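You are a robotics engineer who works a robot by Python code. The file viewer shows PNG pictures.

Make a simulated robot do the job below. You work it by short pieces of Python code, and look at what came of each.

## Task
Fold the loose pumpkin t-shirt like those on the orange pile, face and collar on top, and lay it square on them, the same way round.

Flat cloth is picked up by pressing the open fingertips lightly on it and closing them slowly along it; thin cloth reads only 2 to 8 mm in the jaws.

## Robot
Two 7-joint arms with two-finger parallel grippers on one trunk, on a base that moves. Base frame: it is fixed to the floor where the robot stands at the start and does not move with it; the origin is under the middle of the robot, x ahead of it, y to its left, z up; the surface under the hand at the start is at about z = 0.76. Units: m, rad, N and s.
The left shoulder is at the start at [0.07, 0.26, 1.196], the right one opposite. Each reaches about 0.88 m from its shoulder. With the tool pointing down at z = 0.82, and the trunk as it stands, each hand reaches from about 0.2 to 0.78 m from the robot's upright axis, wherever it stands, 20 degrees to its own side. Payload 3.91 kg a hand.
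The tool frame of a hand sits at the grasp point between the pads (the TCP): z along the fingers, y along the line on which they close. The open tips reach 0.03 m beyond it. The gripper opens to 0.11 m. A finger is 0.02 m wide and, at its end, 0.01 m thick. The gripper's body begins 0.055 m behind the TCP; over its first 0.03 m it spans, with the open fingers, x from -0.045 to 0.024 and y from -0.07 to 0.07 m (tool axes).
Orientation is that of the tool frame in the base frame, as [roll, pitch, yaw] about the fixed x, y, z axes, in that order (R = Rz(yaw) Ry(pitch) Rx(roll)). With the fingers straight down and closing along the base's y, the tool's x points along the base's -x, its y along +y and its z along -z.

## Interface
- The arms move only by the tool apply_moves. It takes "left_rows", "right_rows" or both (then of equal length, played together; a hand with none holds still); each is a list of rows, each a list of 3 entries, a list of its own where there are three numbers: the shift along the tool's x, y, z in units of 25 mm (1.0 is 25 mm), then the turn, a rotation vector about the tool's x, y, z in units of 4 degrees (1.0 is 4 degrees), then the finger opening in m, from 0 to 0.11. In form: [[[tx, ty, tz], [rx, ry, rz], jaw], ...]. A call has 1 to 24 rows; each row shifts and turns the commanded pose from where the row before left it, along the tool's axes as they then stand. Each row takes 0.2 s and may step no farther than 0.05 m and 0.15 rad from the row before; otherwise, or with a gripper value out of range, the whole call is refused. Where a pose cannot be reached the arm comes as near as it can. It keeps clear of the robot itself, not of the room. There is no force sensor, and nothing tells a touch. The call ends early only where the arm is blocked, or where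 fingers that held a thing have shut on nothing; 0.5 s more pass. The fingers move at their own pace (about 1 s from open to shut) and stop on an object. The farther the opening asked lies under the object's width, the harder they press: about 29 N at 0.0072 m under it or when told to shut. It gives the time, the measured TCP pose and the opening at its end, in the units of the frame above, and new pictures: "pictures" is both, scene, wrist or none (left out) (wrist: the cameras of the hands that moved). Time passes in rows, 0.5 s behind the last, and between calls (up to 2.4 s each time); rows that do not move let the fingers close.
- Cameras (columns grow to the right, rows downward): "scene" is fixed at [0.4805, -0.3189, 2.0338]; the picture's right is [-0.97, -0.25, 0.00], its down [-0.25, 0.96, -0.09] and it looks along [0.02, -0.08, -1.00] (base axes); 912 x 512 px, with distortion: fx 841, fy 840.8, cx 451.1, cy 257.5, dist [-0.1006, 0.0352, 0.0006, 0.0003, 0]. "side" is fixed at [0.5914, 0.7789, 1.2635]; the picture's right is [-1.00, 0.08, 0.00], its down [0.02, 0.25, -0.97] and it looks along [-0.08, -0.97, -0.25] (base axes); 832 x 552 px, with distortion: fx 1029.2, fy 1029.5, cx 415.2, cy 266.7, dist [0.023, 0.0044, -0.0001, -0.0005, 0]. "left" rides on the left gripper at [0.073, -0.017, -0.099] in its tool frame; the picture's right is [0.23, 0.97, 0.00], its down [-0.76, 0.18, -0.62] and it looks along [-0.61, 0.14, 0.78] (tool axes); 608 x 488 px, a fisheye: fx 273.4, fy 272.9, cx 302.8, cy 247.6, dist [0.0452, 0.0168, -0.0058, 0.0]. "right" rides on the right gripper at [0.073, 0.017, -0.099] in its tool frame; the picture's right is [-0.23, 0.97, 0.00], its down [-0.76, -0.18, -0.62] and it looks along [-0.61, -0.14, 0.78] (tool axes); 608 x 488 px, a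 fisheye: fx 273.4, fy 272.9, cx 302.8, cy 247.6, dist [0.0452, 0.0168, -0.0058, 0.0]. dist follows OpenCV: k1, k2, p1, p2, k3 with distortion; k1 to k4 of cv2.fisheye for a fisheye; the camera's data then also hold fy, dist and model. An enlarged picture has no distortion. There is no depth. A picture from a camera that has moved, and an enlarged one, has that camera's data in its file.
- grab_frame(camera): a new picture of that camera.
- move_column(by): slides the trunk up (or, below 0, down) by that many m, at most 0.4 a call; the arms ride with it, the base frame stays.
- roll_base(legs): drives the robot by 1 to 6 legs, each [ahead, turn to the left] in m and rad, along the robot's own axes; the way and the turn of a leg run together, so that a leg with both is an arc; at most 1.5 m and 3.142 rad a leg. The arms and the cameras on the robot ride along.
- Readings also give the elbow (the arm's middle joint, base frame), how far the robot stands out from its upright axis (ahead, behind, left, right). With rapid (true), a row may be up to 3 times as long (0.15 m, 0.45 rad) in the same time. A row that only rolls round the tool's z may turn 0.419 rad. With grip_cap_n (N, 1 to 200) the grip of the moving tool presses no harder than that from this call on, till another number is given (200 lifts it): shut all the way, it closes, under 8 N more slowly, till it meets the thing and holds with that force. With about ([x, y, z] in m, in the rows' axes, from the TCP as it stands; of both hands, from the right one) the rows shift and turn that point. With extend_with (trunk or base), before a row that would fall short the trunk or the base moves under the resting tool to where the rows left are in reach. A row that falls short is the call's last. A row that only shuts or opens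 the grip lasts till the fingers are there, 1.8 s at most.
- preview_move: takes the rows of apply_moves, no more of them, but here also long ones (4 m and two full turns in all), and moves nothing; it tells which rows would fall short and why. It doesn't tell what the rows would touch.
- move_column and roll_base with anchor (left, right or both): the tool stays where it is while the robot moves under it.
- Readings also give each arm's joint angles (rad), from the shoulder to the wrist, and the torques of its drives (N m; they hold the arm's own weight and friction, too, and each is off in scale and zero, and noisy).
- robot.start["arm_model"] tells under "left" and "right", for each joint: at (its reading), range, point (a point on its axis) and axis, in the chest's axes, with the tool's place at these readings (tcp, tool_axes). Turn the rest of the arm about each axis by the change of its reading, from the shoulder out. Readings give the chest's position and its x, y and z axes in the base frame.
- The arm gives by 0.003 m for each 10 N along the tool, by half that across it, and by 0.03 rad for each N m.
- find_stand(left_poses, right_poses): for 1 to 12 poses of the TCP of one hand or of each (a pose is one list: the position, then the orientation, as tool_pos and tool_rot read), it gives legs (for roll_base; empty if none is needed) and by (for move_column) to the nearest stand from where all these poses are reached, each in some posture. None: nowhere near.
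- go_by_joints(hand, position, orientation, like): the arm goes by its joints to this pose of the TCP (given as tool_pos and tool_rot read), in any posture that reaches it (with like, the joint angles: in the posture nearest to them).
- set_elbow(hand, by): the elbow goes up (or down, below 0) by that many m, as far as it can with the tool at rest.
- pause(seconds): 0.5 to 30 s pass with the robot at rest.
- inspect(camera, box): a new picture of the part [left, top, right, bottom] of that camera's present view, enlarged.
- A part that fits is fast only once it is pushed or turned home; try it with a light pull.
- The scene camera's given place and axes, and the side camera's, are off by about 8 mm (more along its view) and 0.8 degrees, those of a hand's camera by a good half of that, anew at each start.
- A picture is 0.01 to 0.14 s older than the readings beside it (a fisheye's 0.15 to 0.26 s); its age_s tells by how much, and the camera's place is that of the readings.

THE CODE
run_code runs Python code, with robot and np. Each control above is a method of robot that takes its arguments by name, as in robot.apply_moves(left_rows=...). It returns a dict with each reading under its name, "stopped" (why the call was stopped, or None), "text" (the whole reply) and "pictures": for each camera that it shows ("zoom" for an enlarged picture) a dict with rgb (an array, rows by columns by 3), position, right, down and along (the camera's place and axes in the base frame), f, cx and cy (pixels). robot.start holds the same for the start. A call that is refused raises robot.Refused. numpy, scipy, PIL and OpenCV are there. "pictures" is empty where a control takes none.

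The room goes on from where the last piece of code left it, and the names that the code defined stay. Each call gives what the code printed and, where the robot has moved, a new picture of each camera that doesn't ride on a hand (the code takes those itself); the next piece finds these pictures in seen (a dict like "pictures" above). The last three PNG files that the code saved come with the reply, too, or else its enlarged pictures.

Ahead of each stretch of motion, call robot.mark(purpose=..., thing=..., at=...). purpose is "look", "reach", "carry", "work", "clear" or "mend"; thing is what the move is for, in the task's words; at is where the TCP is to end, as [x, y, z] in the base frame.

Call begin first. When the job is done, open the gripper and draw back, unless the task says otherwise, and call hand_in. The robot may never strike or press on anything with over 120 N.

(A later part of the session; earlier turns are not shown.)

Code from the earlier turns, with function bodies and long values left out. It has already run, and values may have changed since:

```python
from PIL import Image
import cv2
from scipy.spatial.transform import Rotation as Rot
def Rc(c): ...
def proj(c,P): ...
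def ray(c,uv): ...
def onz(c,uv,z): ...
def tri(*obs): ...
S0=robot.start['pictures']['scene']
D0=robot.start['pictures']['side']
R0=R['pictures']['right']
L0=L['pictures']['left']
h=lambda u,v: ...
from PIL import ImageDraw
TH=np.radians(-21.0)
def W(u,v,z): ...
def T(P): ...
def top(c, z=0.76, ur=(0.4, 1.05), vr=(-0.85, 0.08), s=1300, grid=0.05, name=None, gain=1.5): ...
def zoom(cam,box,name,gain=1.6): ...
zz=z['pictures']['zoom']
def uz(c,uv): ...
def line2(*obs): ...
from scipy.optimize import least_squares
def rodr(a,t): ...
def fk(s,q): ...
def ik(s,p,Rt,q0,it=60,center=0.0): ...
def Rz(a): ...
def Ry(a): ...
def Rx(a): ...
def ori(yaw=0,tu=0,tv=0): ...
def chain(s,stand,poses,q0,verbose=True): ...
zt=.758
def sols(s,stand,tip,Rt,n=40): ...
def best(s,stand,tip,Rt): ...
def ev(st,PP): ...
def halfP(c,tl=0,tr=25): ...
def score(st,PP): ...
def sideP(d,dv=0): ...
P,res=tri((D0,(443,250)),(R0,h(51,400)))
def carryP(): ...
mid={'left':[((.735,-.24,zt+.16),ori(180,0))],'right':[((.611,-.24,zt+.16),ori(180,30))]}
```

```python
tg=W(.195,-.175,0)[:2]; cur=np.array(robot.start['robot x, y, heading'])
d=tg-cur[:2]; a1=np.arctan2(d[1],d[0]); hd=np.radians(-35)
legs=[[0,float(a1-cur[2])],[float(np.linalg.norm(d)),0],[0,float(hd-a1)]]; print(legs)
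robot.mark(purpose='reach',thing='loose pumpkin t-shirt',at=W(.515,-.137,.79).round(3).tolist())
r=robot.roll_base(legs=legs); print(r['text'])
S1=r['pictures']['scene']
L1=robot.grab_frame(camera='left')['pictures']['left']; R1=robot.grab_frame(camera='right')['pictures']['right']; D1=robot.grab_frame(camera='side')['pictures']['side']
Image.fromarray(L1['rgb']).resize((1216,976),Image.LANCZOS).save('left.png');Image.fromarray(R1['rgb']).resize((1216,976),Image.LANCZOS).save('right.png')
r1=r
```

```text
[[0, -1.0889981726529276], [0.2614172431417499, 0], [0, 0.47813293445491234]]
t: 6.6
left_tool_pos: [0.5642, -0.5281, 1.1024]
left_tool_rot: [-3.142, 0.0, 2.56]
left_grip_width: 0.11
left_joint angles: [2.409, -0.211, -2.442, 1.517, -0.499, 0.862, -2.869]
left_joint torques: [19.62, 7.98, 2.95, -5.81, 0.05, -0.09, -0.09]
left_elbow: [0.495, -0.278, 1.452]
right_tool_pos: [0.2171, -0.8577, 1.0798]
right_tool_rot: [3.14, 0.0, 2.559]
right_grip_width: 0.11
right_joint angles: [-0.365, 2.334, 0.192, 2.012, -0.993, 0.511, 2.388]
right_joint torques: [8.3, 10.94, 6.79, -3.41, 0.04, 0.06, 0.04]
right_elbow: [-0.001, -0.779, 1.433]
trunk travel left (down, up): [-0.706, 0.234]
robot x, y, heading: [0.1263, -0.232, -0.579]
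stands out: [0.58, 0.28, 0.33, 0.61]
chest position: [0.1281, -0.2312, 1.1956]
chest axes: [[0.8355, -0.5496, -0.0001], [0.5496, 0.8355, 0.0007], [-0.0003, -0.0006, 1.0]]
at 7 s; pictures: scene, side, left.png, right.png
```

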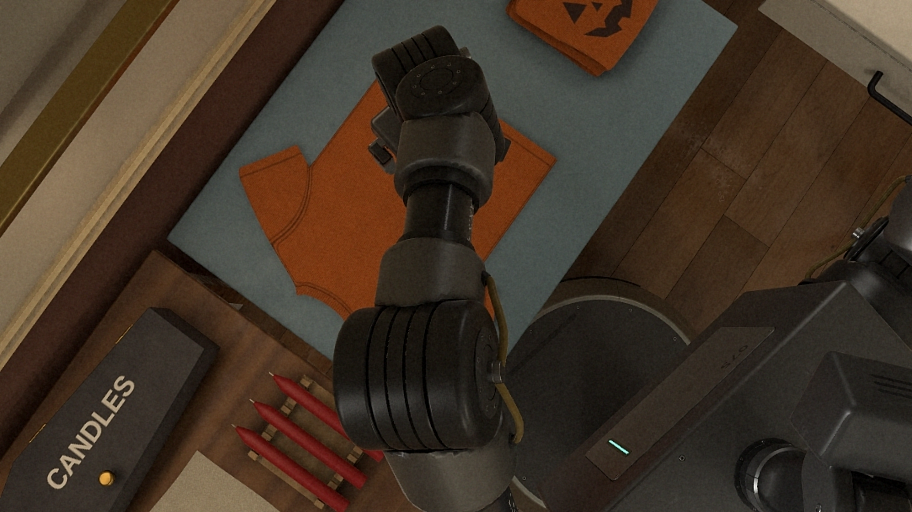

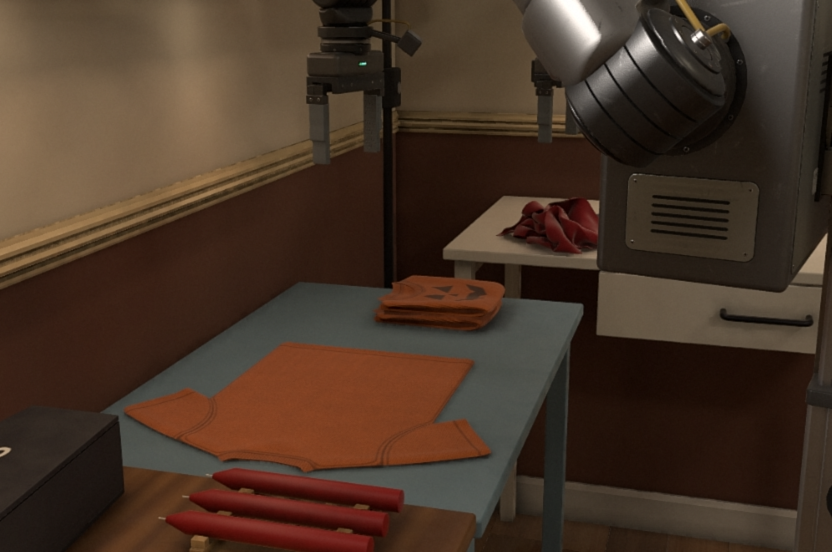

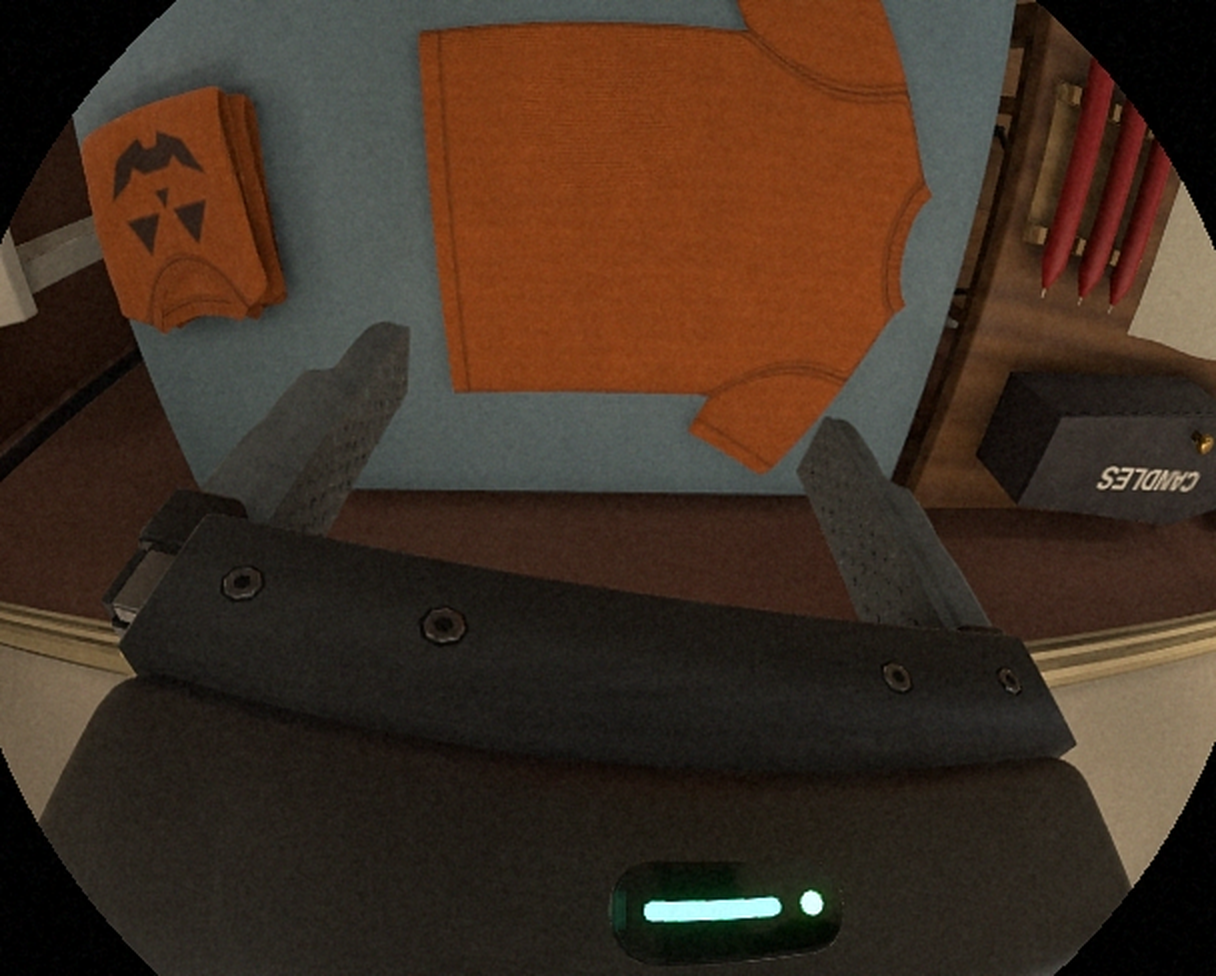

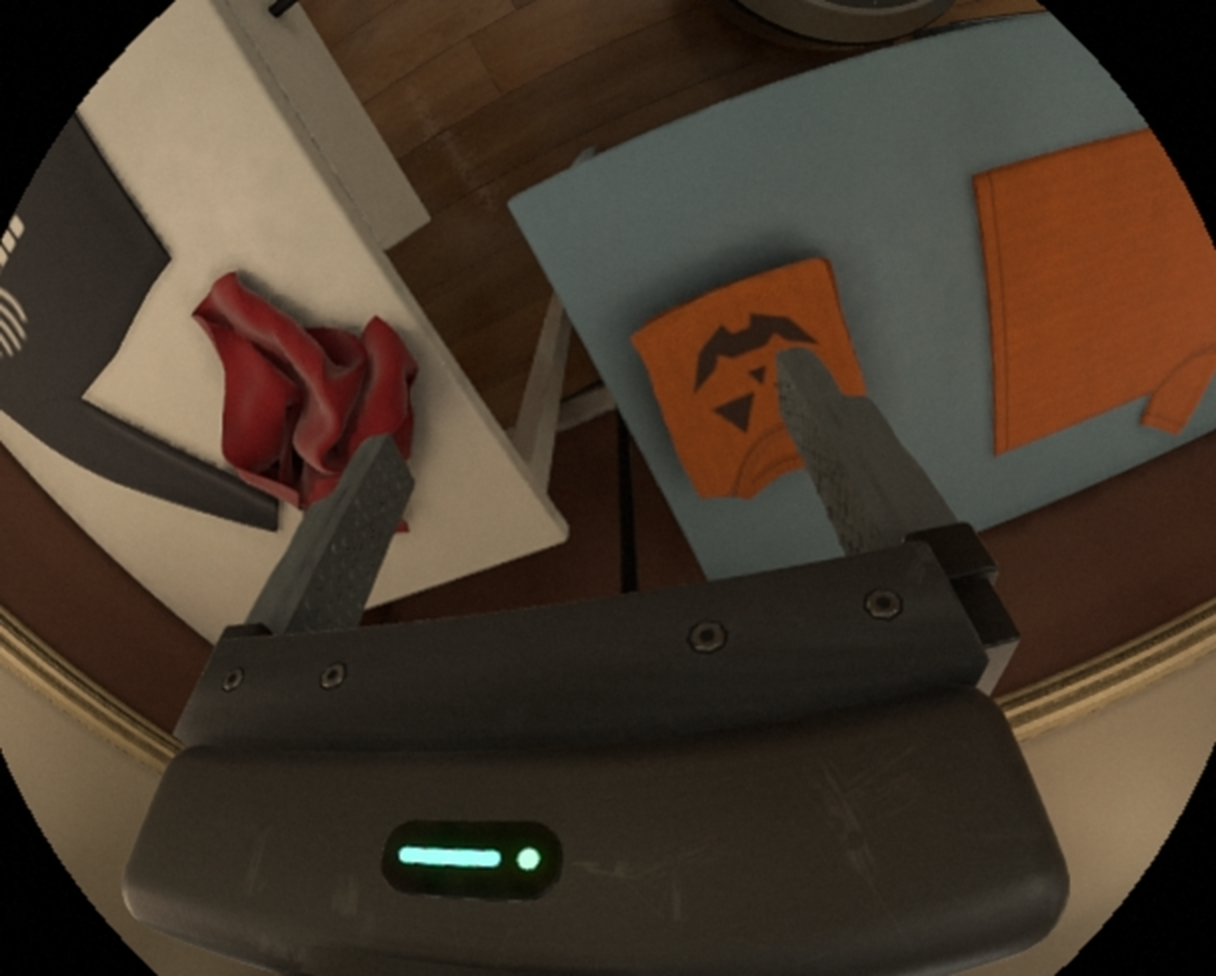

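```python
VIEWS={'S0':('scene',S0,None),'S1':('scene',S1,None),'D0':('side',D0,None),'L0':('left',L0,robot.start),'L1':('left',L1,r1),'R0':('right',R0,robot.start),'R1':('right',R1,r1)}
OBS={
'hem_far':{'S0':(400,48.5),'D0':(282,343),'R0':h(433,521),'L1':h(455,392),'R1':h(995,456)},
'hem_near':{'S1':(556,159),'D0':(474,361),'R0':h(421,229),'L1':h(418,31),'R1':h(973,176)},
'slv_near_top':{'S0':(492,353),'D0':(492,454),'R0':h(830,173),'L0':h(269,13)},
'slv_near_bot':{'S0':(495,287),'D0':(465,420),'R0':h(711,214),'L0':h(168,40)},
'slv_far_top':{'S0':(239,170),'D0':(124,409),'L0':h(164,452),'L1':h(765,474),'R1':h(1177,435)},
'slv_far_bot':{'S0':(298,145),'D0':(188,389),'R0':h(631,570),'L0':h(107,391),'L1':h(689,431),'R1':h(1142,425)},
'col_near':{'S0':(351,333),'D0':(304,471),'L0':h(290,271),'L1':h(931,194)},
'col_far':{'S0':(297,294),'D0':(221,462),'L0':h(262,361),'L1':h(905,308)},
'tab_nearL':{'S0':(446,442),'R0':h(992,201),'L0':h(450,66)},
'tab_nearR':{'S0':(738,27),'D0':(583,304),'R0':h(71,121),'R1':h(508,202)},
'tab_farR':{'D0':(299,282),'R0':h(196,552)},
'cand1':{'S0':(269,374),'D0':(206,476),'R0':h(951,497),'L1':h(1043,297)},
'cand2':{'S0':(249,400),'D0':(183,497),'R0':h(985,500),'L1':h(1079,304),'L0':h(407,430)},
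'cand3':{'S0':(232,425),'D0':(159,518),'R0':h(1016,503),'L1':h(1109,311),'L0':h(452,452)},
'mouth_near':{'S0':(583,36),'R0':h(218,327),'L1':h(204,172),'R1':h(818,343)},
'mouth_far':{'R0':h(131,328),'L1':h(114,199),'R1':h(696,392)},
'eye_far_top':{'R0':h(167,380),'L1':h(153,255),'R1':h(747,431)},
'eye_near_top':{'S0':(563,3),'R0':h(211,381),'L1':h(198,242)},
'white':{'D0':(443,250),'R0':h(51,400),'R1':h(568,533),'L1':h(36,311)},
'paper':{'S0':(198,451),'L0':h(510,487),'R0':h(1035,514),'L1':h(1128,335)},
}
def sheet(items,name,rad=9,sc=9,cols=8):
    tiles=[]
    for lab,c,uv in items:
        M=np.array([[sc,0,-(uv[0]-rad)*sc],[0,sc,-(uv[1]-rad)*sc]],float)
        t=cv2.warpAffine(c['rgb'],M,(2*rad*sc,2*rad*sc),flags=cv2.INTER_CUBIC)
        t=np.clip(t*1.6,0,255).astype(np.uint8).copy(); cv2.circle(t,(rad*sc,rad*sc),2,(0,255,0),-1); cv2.putText(t,lab,(2,12),0,.4,(255,255,255),1); tiles.append(t)
    while len(tiles)%cols: tiles.append(np.zeros_like(tiles[0]))
    Image.fromarray(np.vstack([np.hstack(tiles[i:i+cols]) for i in range(0,len(tiles),cols)])).save(name)
it=[(k+' '+v,VIEWS[v][1],uv) for k,o in OBS.items() for v,uv in o.items()]
sheet(it[:40],'a.png'); sheet(it[40:],'b.png')
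```

```text
at 7 s; pictures: a.png, b.png
```

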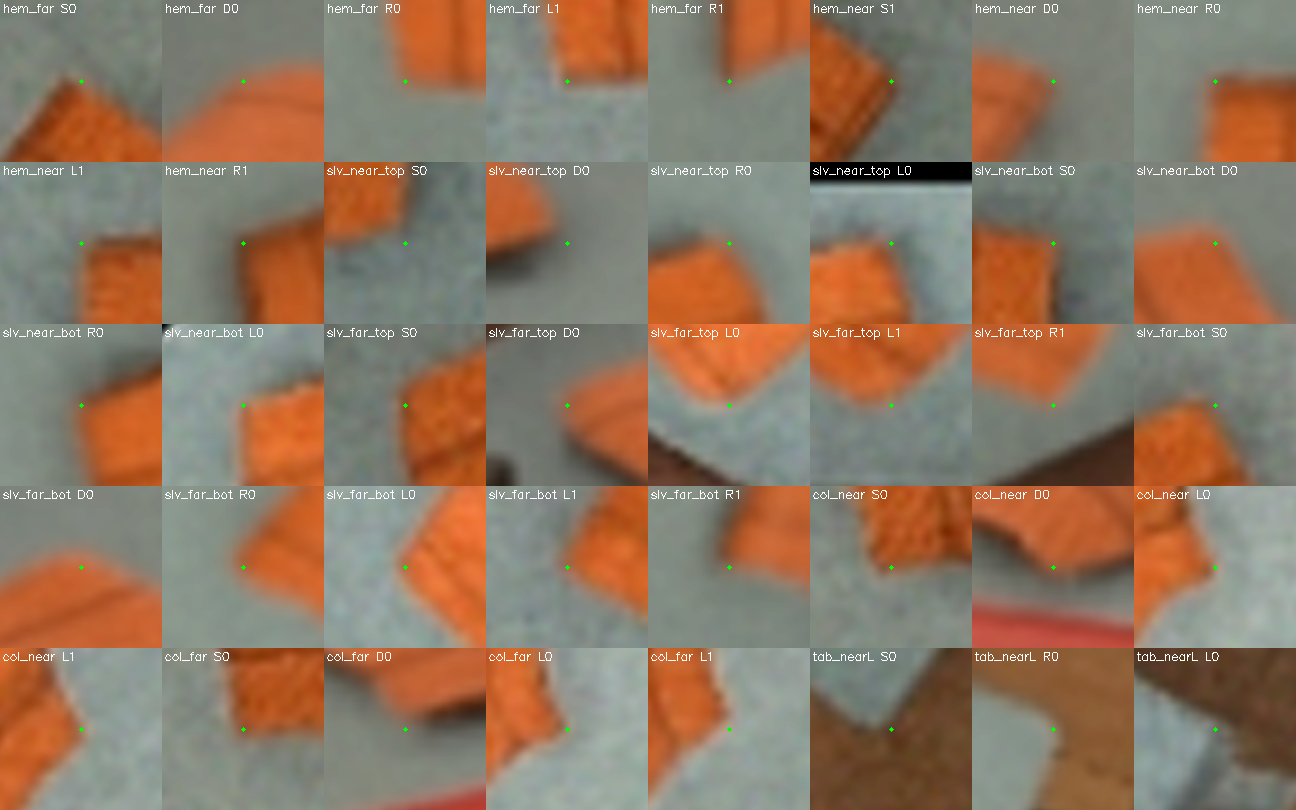

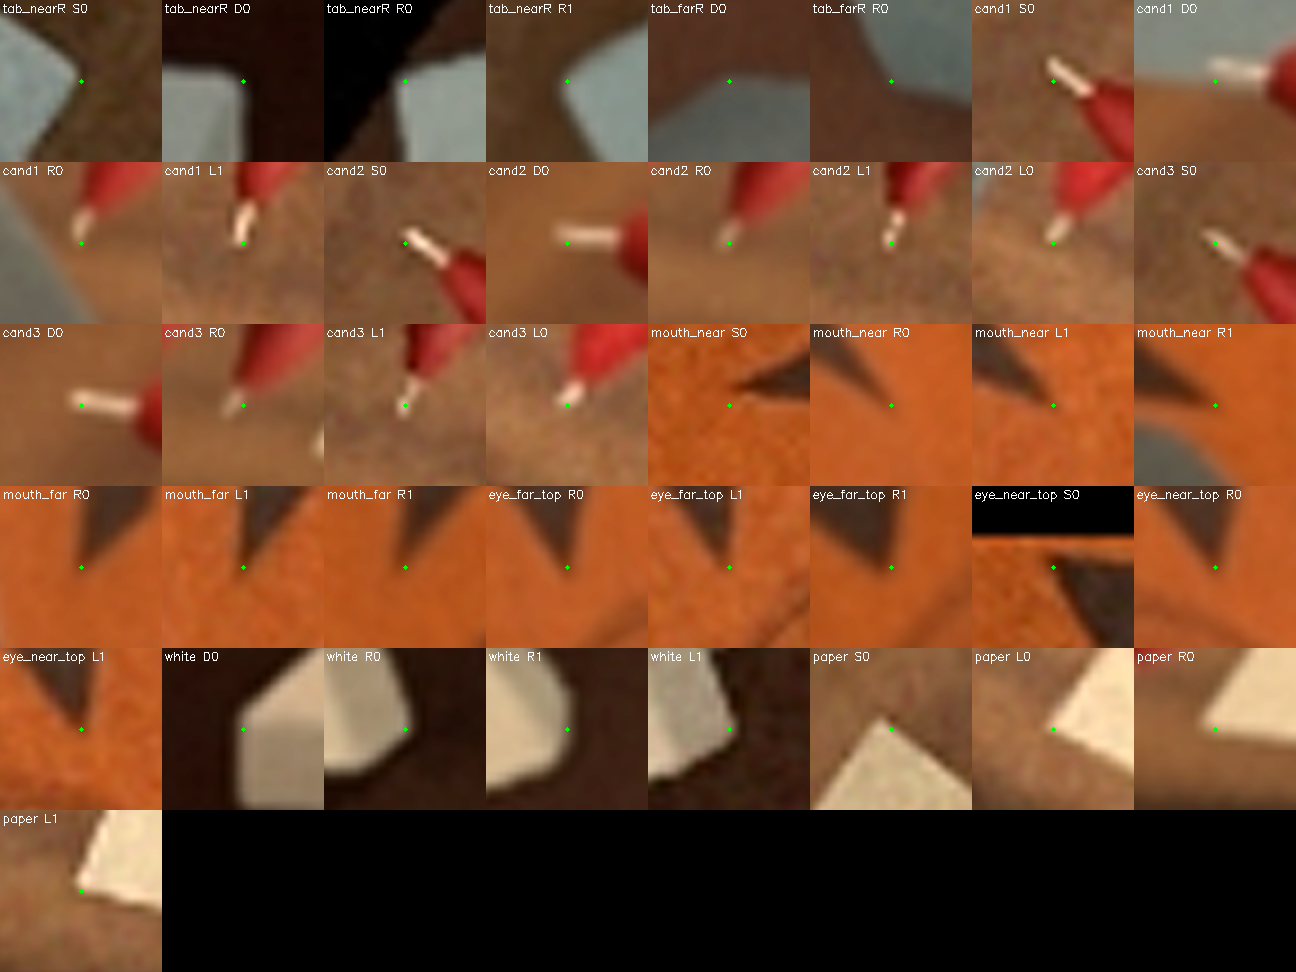

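```python
corr=[(-1.5,-.5),(1,-1.3),(-.5,.6),(-.6,.3),(-.3,.2),(1,0),(.2,-.3),(-.4,-.4),(.2,-.3),(-.3,-.3),(-.3,-1.5),(-1.2,-1.5),(-.6,-.7),(-.6,-.5),(.2,-.7),(.3,-1.7),(-.7,0),(-.5,0),(-.7,-1),(-1.2,0),(-1,.3),(-1.2,.3),(0,.2),(-1,-.8),(-.3,-2),(-1,-.3),(-.7,0),(-.7,0),(-.7,0),(-1,.7),(.8,.7),(0,.5),(.3,.3),(-.5,.8),(-.8,-.8),(0,0),(0,-.8),(-1.5,.3),(.3,-.7),(0,0),
(-.2,-1),(-.5,-1.3),(-1,-1.3),(-1,-.3),(.5,-1),(-.5,.5),(-.5,-2.2),(-.7,-1.7),(-.3,-.5),(-.5,0),(0,-1.3),(-1.2,-1),(-.7,.3),(-.4,.3),(-.2,-.4),(-1,-1.2),(-1.2,-.8),(-1.7,.7),(-.3,.8),(-.5,-.3),(-.3,-1.6),(-.2,-.2),(0,0),(0,-.2),(0,.3),(-.4,.6),(-1,.3),(0,.5),(-.2,.6),(-.3,1),(-1,-1.3),(0,.7),(0,.7),(0,0),(0,0),(0,0),(0,0),(-1.3,-1.2),(-.7,-.2),(-1.5,-.2),(-.5,-.4)]
i=0; OB={}
for k,o in OBS.items():
    OB[k]={}
    for v,uv in o.items(): OB[k][v]=np.array(uv)+corr[i]; i+=1
print(i,len(corr)); del OB['white']
CAL={k:np.zeros(6) for k in ('scene','side','left','right')}
def fix(c,cam,x=None):
    x=CAL[cam] if x is None else x
    Rm=Rc(c); c=dict(c); c['position']=c['position']+x[:3]@Rm
    Rn=Rot.from_rotvec(x[3:]).as_matrix()@Rm; c['right'],c['down'],c['along']=Rn; return c
KNOWN=[]  # (cam, picture, point, uv, sigma)
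def BA():
    names=list(OB); cams=list(CAL)
    P0=np.array([tri(*[(VIEWS[v][1],uv) for v,uv in OB[k].items()])[0] for k in names])
    sg={'scene':[.006,.006,.01,.01,.01,.01],'side':[.006,.006,.01,.01,.01,.01],'left':[.003,.003,.005,.006,.006,.006],'right':[.003,.003,.005,.006,.006,.006]}
    def f(x):
        C={c:x[6*i:6*i+6] for i,c in enumerate(cams)}; P=x[24:].reshape(-1,3); out=[C[c]/sg[c] for c in cams]
        FV={v:fix(VIEWS[v][1],VIEWS[v][0],C[VIEWS[v][0]]) for v in VIEWS}
        for j,k in enumerate(names):
            for v,uv in OB[k].items(): out.append((proj(FV[v],P[j])-uv)/.7)
        for cam,c,Pk,uv,s_ in KNOWN: out.append((proj(fix(c,cam,C[cam]),Pk)-uv)/s_)
        zs=np.array([P[j,2] for j,k in enumerate(names) if k[:3] in('hem','slv','col')]); out.append((zs-zs.mean())/.001)
        zs=np.array([P[j,2] for j,k in enumerate(names) if k[:3]=='tab']); out.append((zs-zs.mean())/.001)
        return np.concatenate(out)
    s=least_squares(f,np.r_[np.zeros(24),P0.ravel()],loss='soft_l1',x_scale=.003)
    for i,c in enumerate(cams): CAL[c]=s.x[6*i:6*i+6]; print(c,(CAL[c][:3]*1000).round(1),np.degrees(CAL[c][3:]).round(2))
    print('rms',np.sqrt(np.mean(s.fun**2)))
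    sd=np.sqrt(np.diag(np.linalg.inv(s.jac.T@s.jac)))[24:].reshape(-1,3)
    PT={k:s.x[24:].reshape(-1,3)[j] for j,k in enumerate(names)}
    for j,k in enumerate(names): print(k,T(PT[k]).round(4),(sd[j]*1000).round(1))
    return PT
PT=BA()
def tool(r,s): return np.array(r[s+'_tool_pos']),Rot.from_euler('xyz',r[s+'_tool_rot']).as_matrix()
def drawfing(c,r,s,I=None,gain=1.8):
    p,Rm=tool(r,s); w=r[s+'_grip_width']/2
    I=Image.fromarray(np.clip(c['rgb']*gain,0,255).astype(np.uint8)) if I is None else I; d=ImageDraw.Draw(I)
    for sg in (-1,1):
        for y,col in ((w,(0,255,0)),(w+.01,(0,160,255))):
            q=proj(c,p+np.array([[-.01,sg*y,0],[-.01,sg*y,.03],[.01,sg*y,.03],[.01,sg*y,0]])@Rm.T); d.line([tuple(x) for x in q],fill=col)
    return I
zl=robot.inspect(camera='left',box=[150,110,450,290])['pictures']['zoom']; zr=robot.inspect(camera='right',box=[150,110,450,290])['pictures']['zoom']
zD=robot.inspect(camera='side',box=[280,70,420,180])['pictures']['zoom']
drawfing(fix(zl,'left'),r1,'left').resize((1216,976)).save('a.png'); drawfing(fix(zr,'right'),r1,'right').resize((1216,976)).save('b.png'); drawfing(fix(zD,'side'),r1,'left').save('c.png')
print(zl['rgb'].shape)
```

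```text
81 81
scene [-0.5  3.1  2.9] [ 0.15 -0.21 -0.21]
side [ 2.3 -1.6 -0.1] [ 0.19 -0.22 -0.18]
left [-4.7  1.5  7.3] [ 0.15 -0.15 -0.04]
right [ 5.  -0.6 -2.5] [0.07 0.03 0.01]
rms 0.5400361175231506
hem_far [ 0.8756 -0.4305  0.7618] [4.1 3.3 4.5]
hem_near [ 0.5759 -0.4291  0.7615] [2.9 2.4 4.5]
slv_near_top [ 0.4886 -0.1319  0.7613] [2.8 2.3 4.4]
slv_near_bot [ 0.5397 -0.2149  0.7627] [2.9 2.3 4.5]
slv_far_top [ 0.9656 -0.1325  0.7615] [4.7 3.5 4.4]
slv_far_bot [ 0.9159 -0.215   0.7634] [4.5 3.3 4.6]
col_near [ 0.6768 -0.0293  0.7609] [3.6 2.8 4.4]
col_far [ 0.7779 -0.0294  0.7605] [4.  3.1 4.4]
tab_nearL [0.4665 0.0202 0.7559] [3.  2.5 4.8]
tab_nearR [ 0.4636 -0.7776  0.7563] [2.7 2.8 4.9]
tab_farR [ 0.9894 -0.7792  0.7562] [4.8 6.3 4.9]
cand1 [0.7374 0.0822 0.8019] [3.9 3.2 4.2]
cand2 [0.7376 0.1301 0.8016] [4.  3.2 4.2]
cand3 [0.7378 0.1746 0.8019] [4.1 3.3 4.2]
mouth_near [ 0.6526 -0.6037  0.7963] [3.1 2.8 4.5]
mouth_far [ 0.6553 -0.7096  0.7948] [3.2 3.2 4.7]
eye_far_top [ 0.7106 -0.6824  0.7938] [3.4 3.3 4.6]
eye_near_top [ 0.7085 -0.6284  0.7939] [3.3 3.7 5.3]
paper [0.76   0.2417 0.78  ] [4.4 3.6 4.7]
(608, 608, 3)
at 7 s; pictures: a.png, b.png, c.png
```

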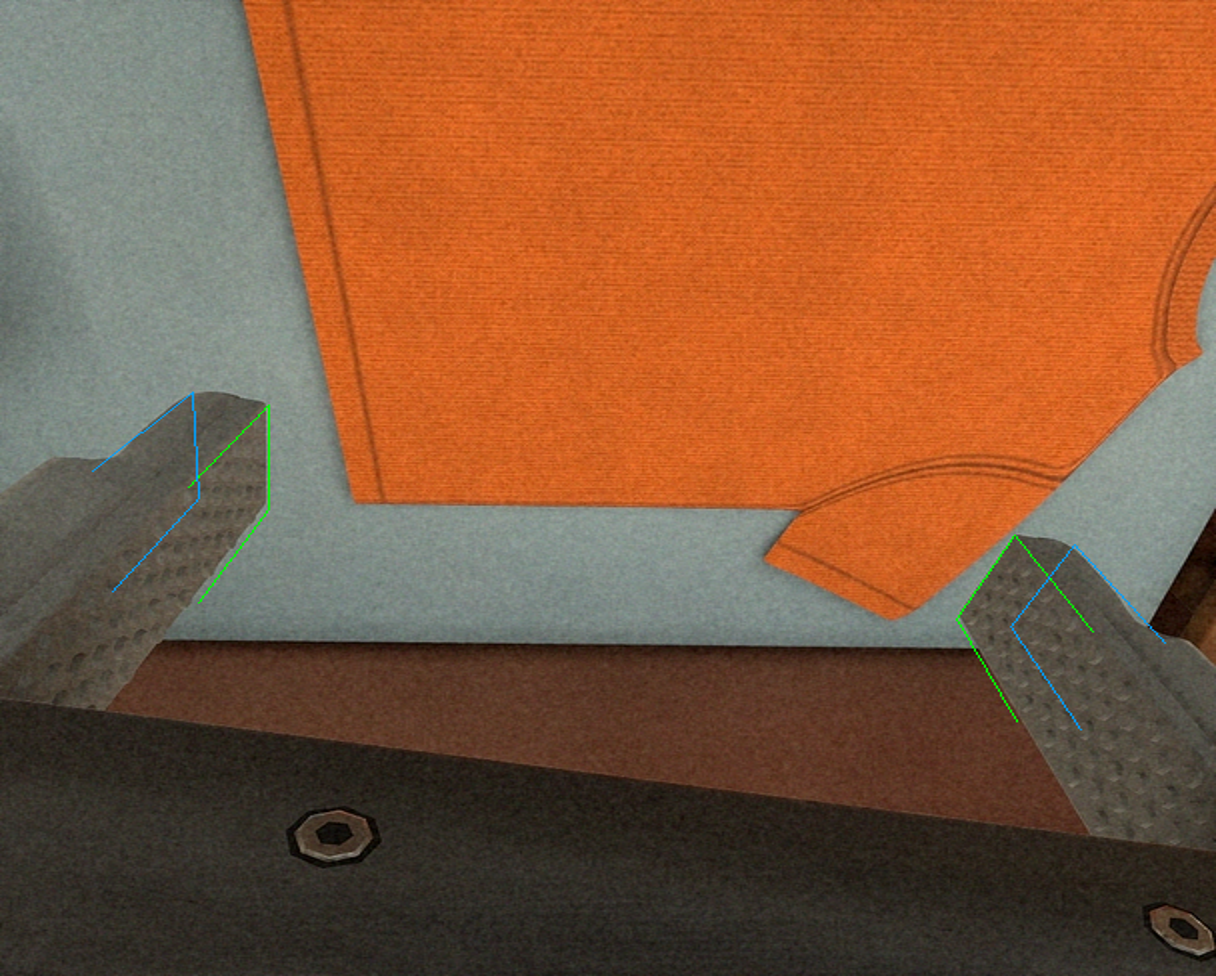

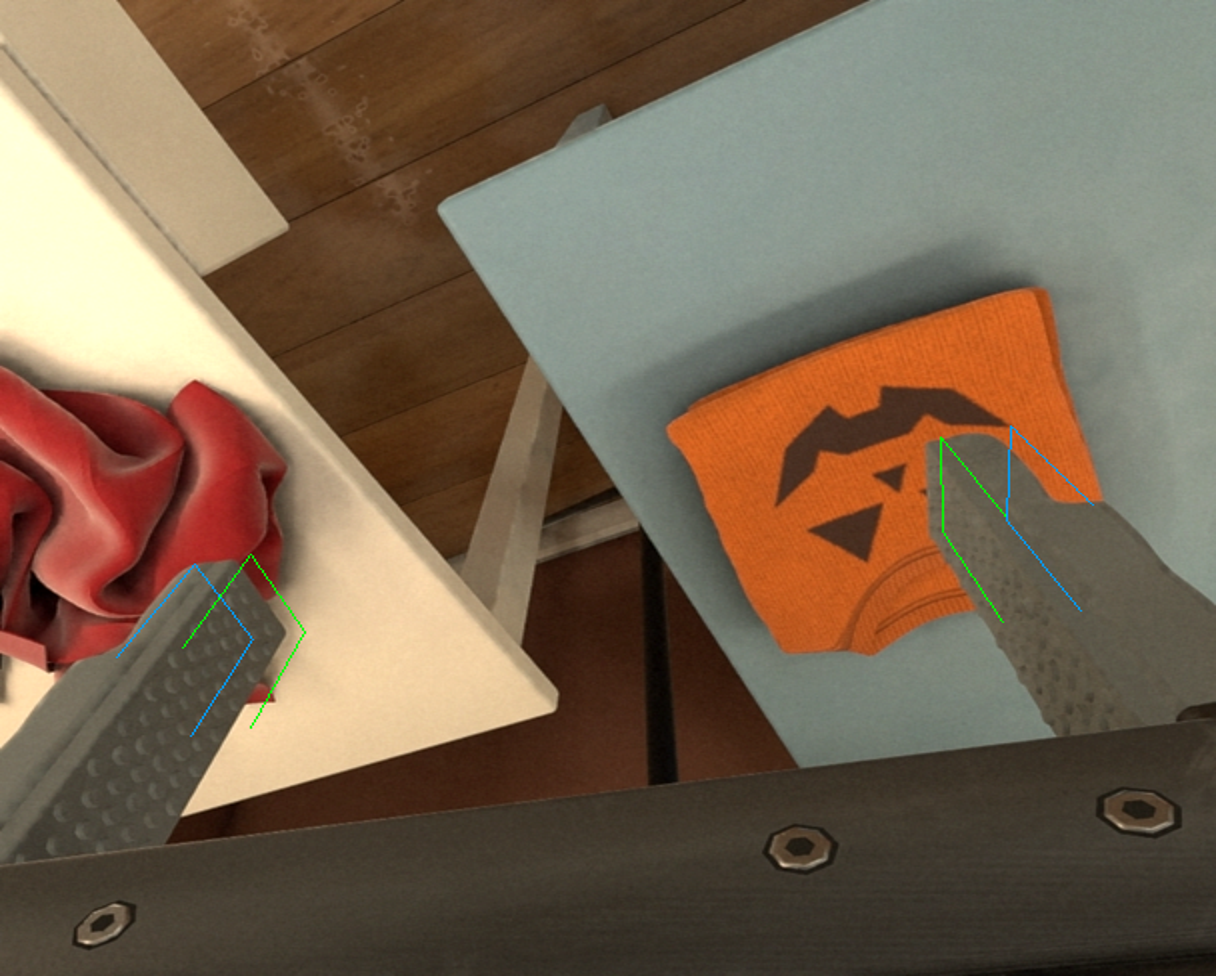

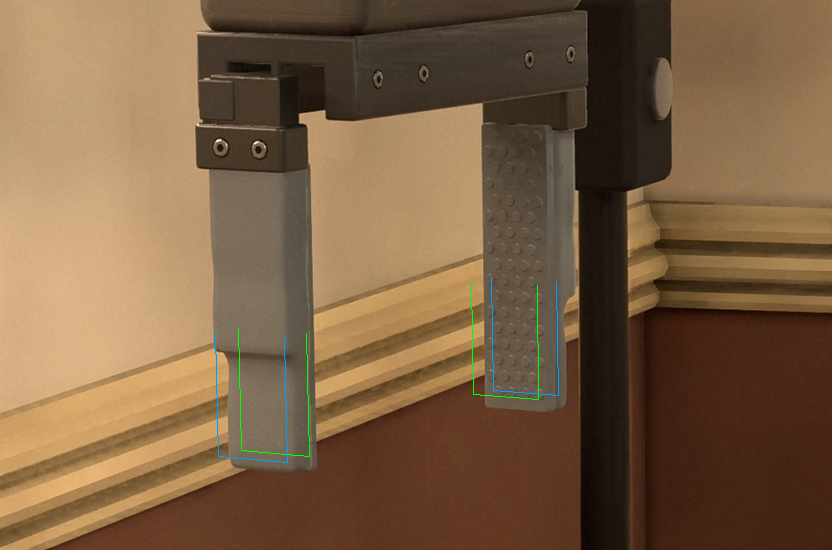

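```python
def tp(r,s,x,y,z=.03):
    p,Rm=tool(r,s); return p+Rm@np.array([x,y,z])
g=lambda u,v:np.array([(u+.5)/2-.5,(v+.5)*608/976-.5])
KNOWN[:]=[('left',zl,tp(r1,'left',.01,-.055),g(269,405),1.5),('left',zl,tp(r1,'left',-.01,-.055),g(268,507),1.5),('left',zl,tp(r1,'left',.01,.055),g(1014,536),1.5),('left',zl,tp(r1,'left',-.01,.055),g(958,617),1.5),
('right',zr,tp(r1,'right',.01,-.055),g(237,560),1.5),('right',zr,tp(r1,'right',-.01,-.055),g(286,634),1.5),('right',zr,tp(r1,'right',.01,.055),g(925,444),1.5),('right',zr,tp(r1,'right',-.01,.055),g(930,534),1.5),
('side',zD,tp(r1,'left',.01,.055),np.array([317,469]),4),('side',zD,tp(r1,'left',-.01,-.055),np.array([485,407]),4),('side',zD,tp(r1,'left',.01,-.055),np.array([551,412]),4),
('side',zz,tp(robot.start,'left',0,.064),np.array([294,150]),5)]
PT=BA()
for cam,c,Pk,uv,s_ in KNOWN: print(cam,(proj(fix(c,cam),Pk)-uv).round(1))
def stand(r):
    cp=T(r['chest position']); ax=np.array(r['chest axes']); hd=np.degrees(r['robot x, y, heading'][2]-TH); return (cp[0],cp[1],hd,cp[2])
print(stand(r1))
top(fix(R1,'right'),z=.794,ur=(.55,.85),vr=(-.8,-.52),s=2500,name='a.png',grid=.02); top(fix(R0,'right'),z=.794,ur=(.55,.85),vr=(-.8,-.52),s=2500,name='b.png',grid=.02); top(fix(L1,'left'),z=.794,ur=(.55,.85),vr=(-.8,-.52),s=2500,name='c.png',grid=.02)
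```

```text
scene [0.6 3.7 1.5] [ 0.15 -0.1  -0.18]
side [ 4.2 -3.1 -6.7] [ 0.2  -0.07 -0.06]
left [-4.8  1.4  7.1] [ 0.3  -0.25 -0.05]
right [ 7.7 -2.1 -2.7] [0.36 0.14 0.1 ]
rms 0.632476341899245
hem_far [ 0.8771 -0.4295  0.7621] [1.4 1.3 1.1]
hem_near [ 0.5768 -0.4282  0.7618] [0.9 0.9 1.1]
slv_near_top [ 0.489  -0.1307  0.7618] [0.9 0.9 1.1]
slv_near_bot [ 0.5403 -0.2135  0.763 ] [1.1 0.9 1.5]
slv_far_top [ 0.9676 -0.131   0.7612] [1.6 1.3 1.1]
slv_far_bot [ 0.9174 -0.2137  0.7632] [1.9 1.2 1.5]
col_near [ 0.6776 -0.0281  0.7609] [1.2 1.1 1.1]
col_far [ 0.779  -0.028   0.7605] [1.4 1.2 1.1]
tab_nearL [0.4672 0.0213 0.756 ] [1.1 1.  1.8]
tab_nearR [ 0.4649 -0.7763  0.7568] [1.  1.3 1.8]
tab_farR [ 0.9937 -0.7804  0.7564] [2.  4.7 1.8]
cand1 [0.7382 0.0839 0.8018] [1.2 1.2 1. ]
cand2 [0.7384 0.1318 0.8015] [1.3 1.1 1. ]
cand3 [0.7386 0.1764 0.8017] [1.3 1.2 1. ]
mouth_near [ 0.6537 -0.6026  0.7965] [1.  1.1 1.6]
mouth_far [ 0.6565 -0.7083  0.7951] [1.2 1.4 1.8]
eye_far_top [ 0.7117 -0.6811  0.7943] [1.3 1.5 1.8]
eye_near_top [ 0.7097 -0.6276  0.7938] [1.1 2.3 3.1]
paper [0.7607 0.2434 0.7802] [1.8 1.3 1.9]
left [-0.1 -0.5]
left [0.5 0.8]
left [-0. -1.]
left [-1.5  0.2]
right [ 0.2 -1. ]
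right [2.9 0. ]
right [ 0.  -1.1]
right [-0.6  1. ]
side [ 1.2 -5.1]
side [-3.3 -4.9]
side [-4.4 -4.8]
side [0.  0.3]
(np.float64(0.20244632256916495), np.float64(-0.16993686026940008), np.float64(-12.174256338074661), np.float64(1.1956))
at 7 s; pictures: a.png, b.png, c.png
```

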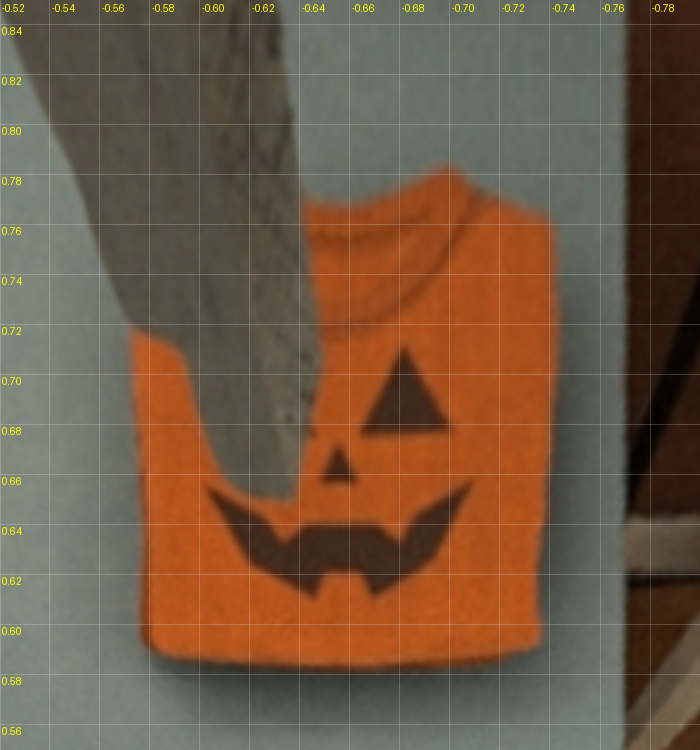

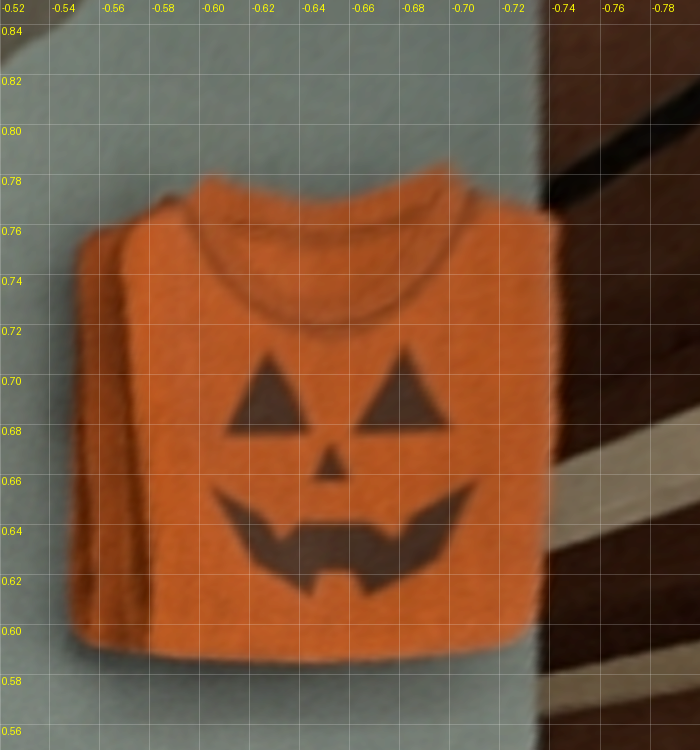

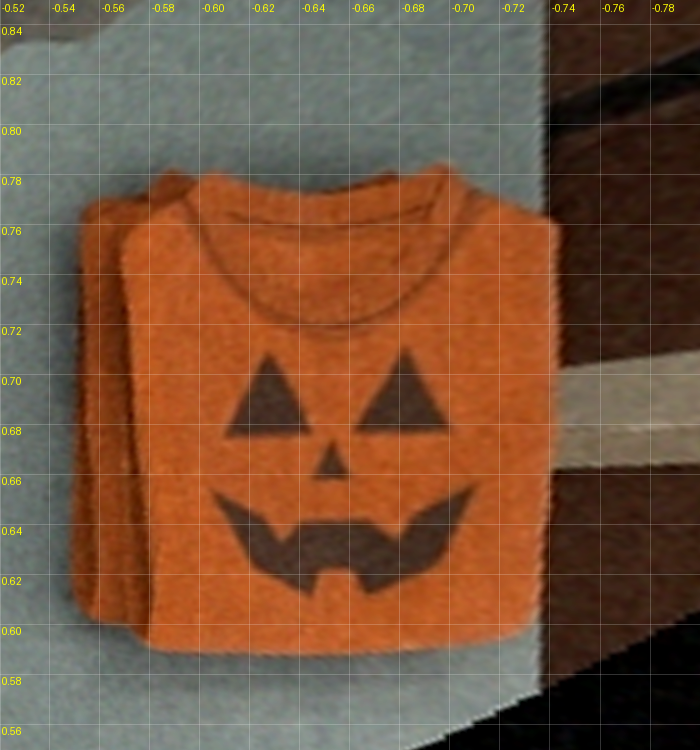

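```python
from scipy.spatial.transform import Slerp
from scipy.interpolate import PchipInterpolator
BT=Rz(np.degrees(TH))  # table -> base
LAST={'r':r1}; CMD={}
def sync(r,sides=('left','right')):
    for s in sides:
        p,Rm=tool(r,s); CMD[s]=[p,Rm,CMD[s][2] if s in CMD else 0.11]
sync(r1)
def tipT(p,Rm): return BT.T@(p+0.03*Rm[:,2])
def topose(tip,Rt): Rm=BT@Rt; return BT@np.array(tip,float)-0.03*Rm[:,2],Rm
def rows_from(s,seq):
    p,Rm,_=CMD[s]; rows=[]
    for tip,Rt,j in seq:
        p2,R2=topose(tip,Rt)
        rows.append([((Rm.T@(p2-p))/.025).tolist(),(Rot.from_matrix(Rm.T@R2).as_rotvec()/np.radians(4)).tolist(),float(np.clip(j,0,.11))]); p,Rm=p2,R2
    return rows,[p,Rm,seq[-1][2]]
def cur(s): p,Rm,j=CMD[s]; return tipT(p,Rm),BT.T@Rm,j
def ease(n,a=.5):
    t=np.arange(1,n+1)/n; return (1-a)*t+a*(t*t*(3-2*t))
def spline(s,keys,n,a=.5):
    # keys: (fraction, tip, R, jaw)
    t0,R0_,j0=cur(s); ts=[0]+[k[0] for k in keys]
    Pp=PchipInterpolator(ts,np.array([t0]+[k[1] for k in keys],float)); SL=Slerp(ts,Rot.from_matrix([R0_]+[k[2] for k in keys]))
    return [(Pp(t),SL(min(t,1)).as_matrix(),float(np.interp(t,ts,[j0]+[k[3] for k in keys]))) for t in ease(n,a)]
def report(r):
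    print('stopped:',r['stopped'],'t',r['t'],'stand',np.round(stand(r),3))
    for s in ('left','right'):
        p,Rm=tool(r,s); e=Rot.from_matrix(CMD[s][1].T@Rm).magnitude()
        print(s,'tip',tipT(p,Rm).round(4),'off mm',((tipT(p,Rm)-cur(s)[0])*1000).round(1),'rot %.3f'%e,'jaw',r[s+'_grip_width'],'q',r[s+'_joint angles'],'tq',r[s+'_joint torques'],'elb',T(r[s+'_elbow']).round(2))
def go(left=None,right=None,preview=False,**kw):
    a={}; new={}
    for s,seq in (('left',left),('right',right)):
        if seq is not None: a[s+'_rows'],new[s]=rows_from(s,seq)
    for k,v in a.items():
        mt=max(np.linalg.norm(x[0]) for x in v)*.025; mr=max(np.linalg.norm(x[1]) for x in v)*np.radians(4)
        if preview or mt>.05 or mr>.15: print(k,len(v),'max step %.3f %.3f'%(mt,mr))
    if preview:
        r=robot.preview_move(**a); print(r['text']); return r
    r=robot.apply_moves(**a,**kw); CMD.update(new); LAST['r']=r; report(r)
    if r['stopped']: print(r['text'])
    return r
st1=stand(r1)
print(cur('left')[0],cur('right')[0])
gl=np.array([.521,-.137,.795]); gr=np.array([.600,-.413,.795])
sl=spline('left',[(1,gl,ori(90),.04)],16); sr=spline('right',[(1,gr,ori(90),.034)],16)
go(sl,sr,preview=True)
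print(best('left',st1,gl,ori(90)),best('right',st1,gr,ori(90)))
```

```text
[ 0.7159828  -0.29082069  1.0724    ] [ 0.51006274 -0.72288358  1.04980004]
left_rows 16 max step 0.029 0.139
right_rows 16 max step 0.032 0.139
right hand would fall short: row 11, 12, 13, 14, 15, 16 (row 11: joint 1, 2 at its end (1 is at the shoulder); short by 0.026 m and 0.105 rad; another posture of the arm reaches the last pose; with extend_with the robot looks for a place from which the rows are in reach)
(0.18991900928400174, array([ 1.58293454,  0.06471514, -2.09351214,  2.32335099, -1.16528158,
       -0.33806975, -0.74384322]), 4) (0.30159038964886076, array([ 1.58263371,  0.36007798, -2.00622361,  1.96202351, -1.16448961,
       -0.14946902,  1.35598028]), 5)
at 7 s; pictures: scene, side
```

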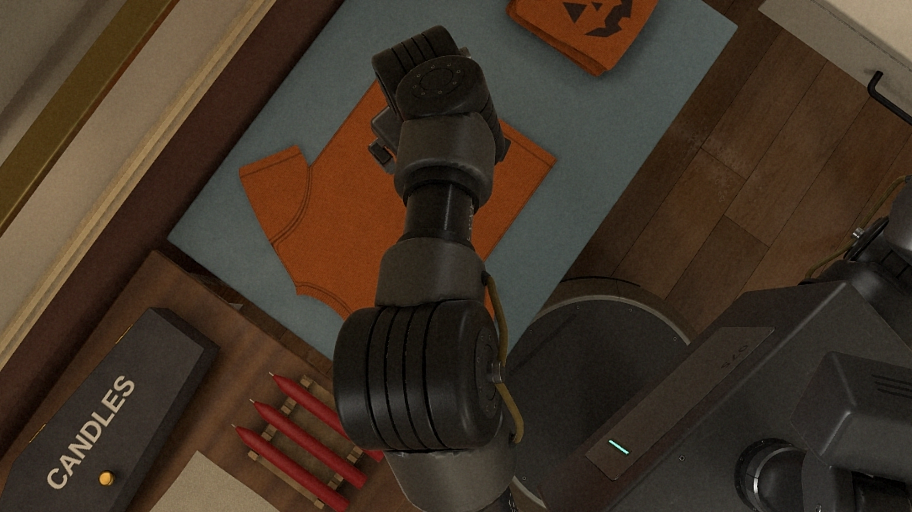

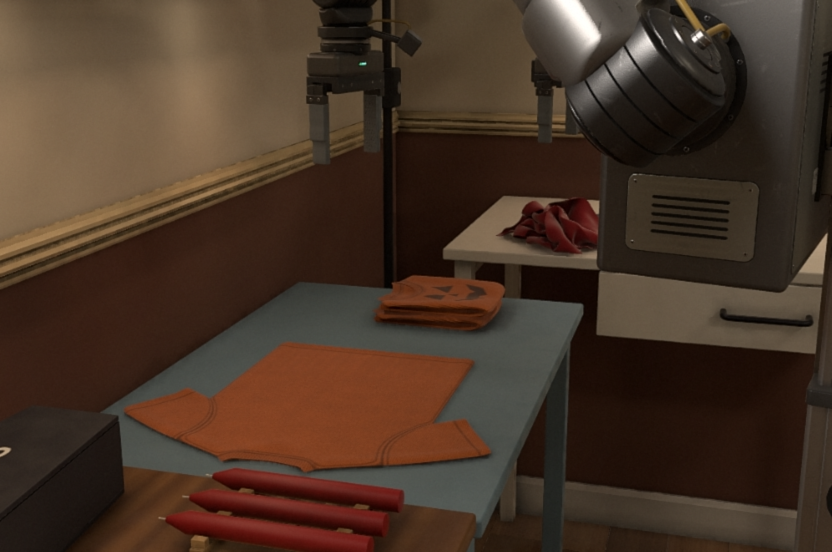

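```python
def world(s,q,st):
    p,Rm,P,A=fk(s,q); o=np.array([st[0],st[1],st[3]]); M=Rz(st[2])
    return M@(p+.03*Rm[:,2])+o, M@Rm, P@M.T+o
g1=np.array([.59,-.45,.87]); b=best('right',st1,g1,ori(80)); print(b)
q0=np.array(r1['right_joint angles'])
for f in np.linspace(0,1,11):
    tip,Rm,P=world('right',q0+(b[1]-q0)*f,st1); print(round(f,1),tip.round(3),Rm[:,2].round(2),'elbow',P[3].round(2),'wrist',P[5].round(2))
print(world('left',np.array(r1['left_joint angles']),st1)[2].round(2))
```

```text
(0.28946717456979654, array([ 1.78485353,  0.47194413, -2.01656663,  2.11435098, -1.17661283,
       -0.01064463,  1.55927242]), 5)
0.0 [ 0.512 -0.722  1.05 ] [ 0. -0. -1.] elbow [ 0.28 -0.73  1.43] wrist [ 0.51 -0.72  1.27]
0.1 [ 0.467 -0.76   1.028] [ 0.08  0.07 -0.99] elbow [ 0.21 -0.76  1.39] wrist [ 0.45 -0.78  1.25]
0.2 [ 0.44  -0.763  0.982] [ 0.15  0.18 -0.97] elbow [ 0.16 -0.79  1.33] wrist [ 0.41 -0.8   1.2 ]
0.3 [ 0.438 -0.733  0.93 ] [ 0.19  0.31 -0.93] elbow [ 0.15 -0.81  1.26] wrist [ 0.4  -0.8   1.13]
0.4 [ 0.457 -0.678  0.885] [ 0.2   0.43 -0.88] elbow [ 0.16 -0.81  1.2 ] wrist [ 0.41 -0.77  1.08]
0.5 [ 0.488 -0.609  0.856] [ 0.17  0.53 -0.83] elbow [ 0.21 -0.81  1.14] wrist [ 0.45 -0.73  1.04]
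0.6 [ 0.517 -0.538  0.844] [ 0.09  0.58 -0.81] elbow [ 0.27 -0.8   1.11] wrist [ 0.5  -0.66  1.02]
0.7 [ 0.538 -0.477  0.843] [ 0.    0.55 -0.83] elbow [ 0.35 -0.78  1.11] wrist [ 0.54 -0.6   1.03]
0.8 [ 0.552 -0.438  0.846] [-0.06  0.44 -0.89] elbow [ 0.42 -0.75  1.14] wrist [ 0.57 -0.54  1.04]
0.9 [ 0.567 -0.429  0.853] [-0.07  0.25 -0.96] elbow [ 0.48 -0.71  1.19] wrist [ 0.58 -0.48  1.07]
1.0 [ 0.59 -0.45  0.87] [-0.  0. -1.] elbow [ 0.52 -0.66  1.26] wrist [ 0.59 -0.45  1.09]
[[ 0.31 -0.    1.2 ]
 [ 0.33  0.07  1.2 ]
 [ 0.39  0.03  1.28]
 [ 0.56 -0.08  1.45]
 [ 0.66 -0.26  1.34]
 [ 0.72 -0.29  1.29]
 [ 0.72 -0.29  1.24]]
at 7 s; pictures: none, as the robot has not moved
```

```python
robot.mark(purpose='reach',thing='near sleeve and hem corner of the loose t-shirt',at=topose(gr,ori(90))[0].round(3).tolist())
p,Rm=topose(g1,ori(80))
r=robot.go_by_joints(hand='right',position=p.tolist(),orientation=Rot.from_matrix(Rm).as_euler('xyz').tolist(),like=b[1].tolist())
CMD['right']=[p,Rm,.11]; report(r); LAST['r']=r
sl=spline('left',[(.6,np.array([.57,-.17,.92]),ori(52),.07),(1,gl,ori(90),.04)],16); sr=spline('right',[(1,gr,ori(90),.034)],16)
pv=go(sl,sr,preview=True)
```

```text
stopped: None t 11.2 stand [  0.203  -0.169 -12.174   1.196]
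left tip [ 0.7162 -0.2902  1.0722] off mm [ 0.2  0.6 -0.2] rot 0.000 jaw 0.11 q [2.41, -0.211, -2.442, 1.517, -0.499, 0.862, -2.869] tq [19.75, 8.45, 2.94, -6.17, 0.06, 0.01, -0.11] elb [ 0.56 -0.08  1.45]
right tip [ 0.5902 -0.4501  0.8698] off mm [ 0.2 -0.1 -0.2] rot 0.005 jaw 0.11 q [1.78, 0.473, -2.009, 2.11, -1.183, -0.009, 1.55] tq [14.47, -0.37, 7.27, 0.31, -0.04, -0.04, -0.04] elb [ 0.52 -0.66  1.25]
left_rows 16 max step 0.030 0.146
right_rows 16 max step 0.007 0.014
every row is in reach
at 11 s; pictures: scene, side
```

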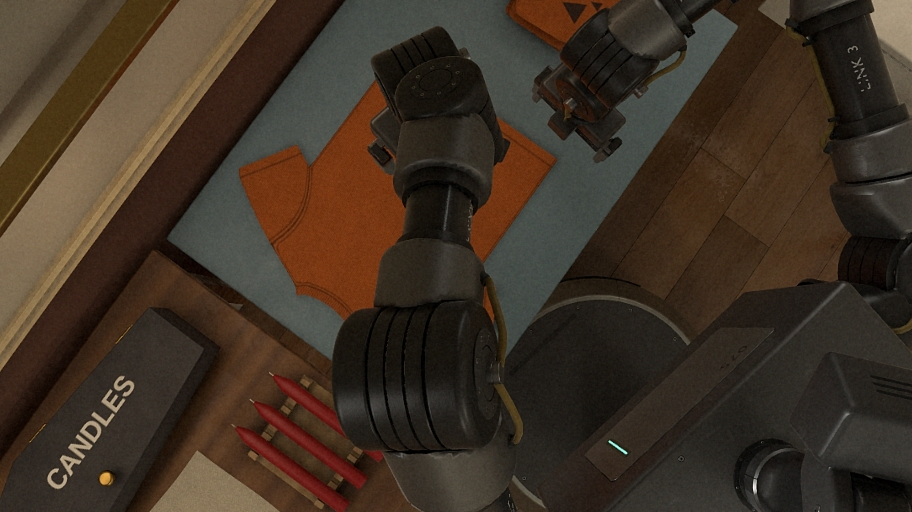

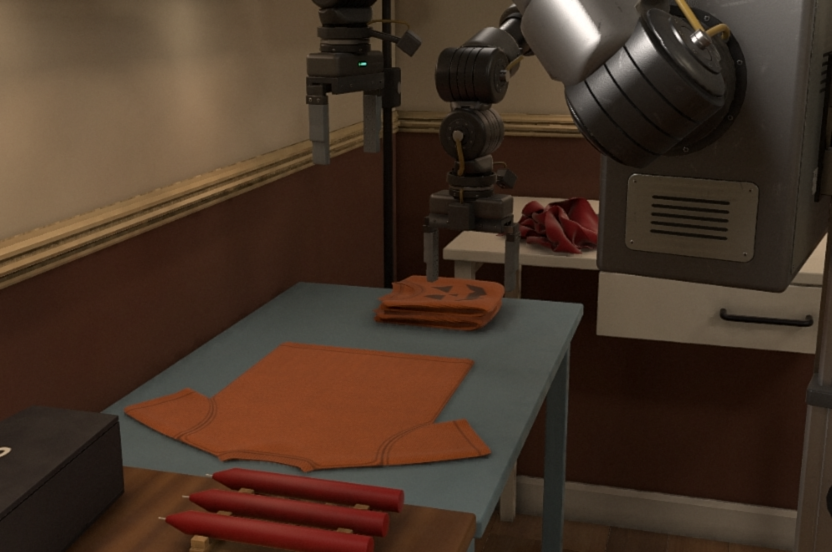

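```python
gl=np.array([.521,-.138,.775]); gr=np.array([.600,-.413,.775])
sl=spline('left',[(.6,np.array([.57,-.17,.91]),ori(52),.07),(1,gl,ori(90),.04)],17); sr=spline('right',[(1,gr,ori(90),.034)],17)
r=go(sl,sr)
def wrist(s,name,box=None,r=None,gain=1.6):
    r=r or LAST['r']
    box=box or [190,100,420,285]
    c=robot.inspect(camera=s,box=box)['pictures']['zoom']
    drawfing(fix(c,s),r,s,gain=gain).resize((900,900),Image.LANCZOS).save(name); return c
wl=wrist('left','a.png'); wr=wrist('right','b.png'); zs=zoom('side',[390,330,540,480],'c.png'); r2=r
```

```text
stopped: None t 15.2 stand [  0.203  -0.169 -12.174   1.195]
left tip [ 0.5214 -0.1375  0.775 ] off mm [0.4 0.5 0. ] rot 0.002 jaw 0.04 q [1.634, -0.002, -2.255, 2.281, -0.977, -0.37, -0.778] tq [18.4, 0.32, 5.65, 2.2, 0.11, -0.08, -0.13] elb [ 0.69 -0.03  1.2 ]
right tip [ 0.5999 -0.4125  0.7744] off mm [-0.1  0.5 -0.6] rot 0.006 jaw 0.0333 q [1.569, 0.339, -2.068, 1.932, -1.098, -0.173, 1.34] tq [14.94, 0.51, 7.58, 0.74, 0.01, 0.03, 0.02] elb [ 0.55 -0.61  1.18]
at 15 s; pictures: scene, side, a.png, b.png, c.png
```

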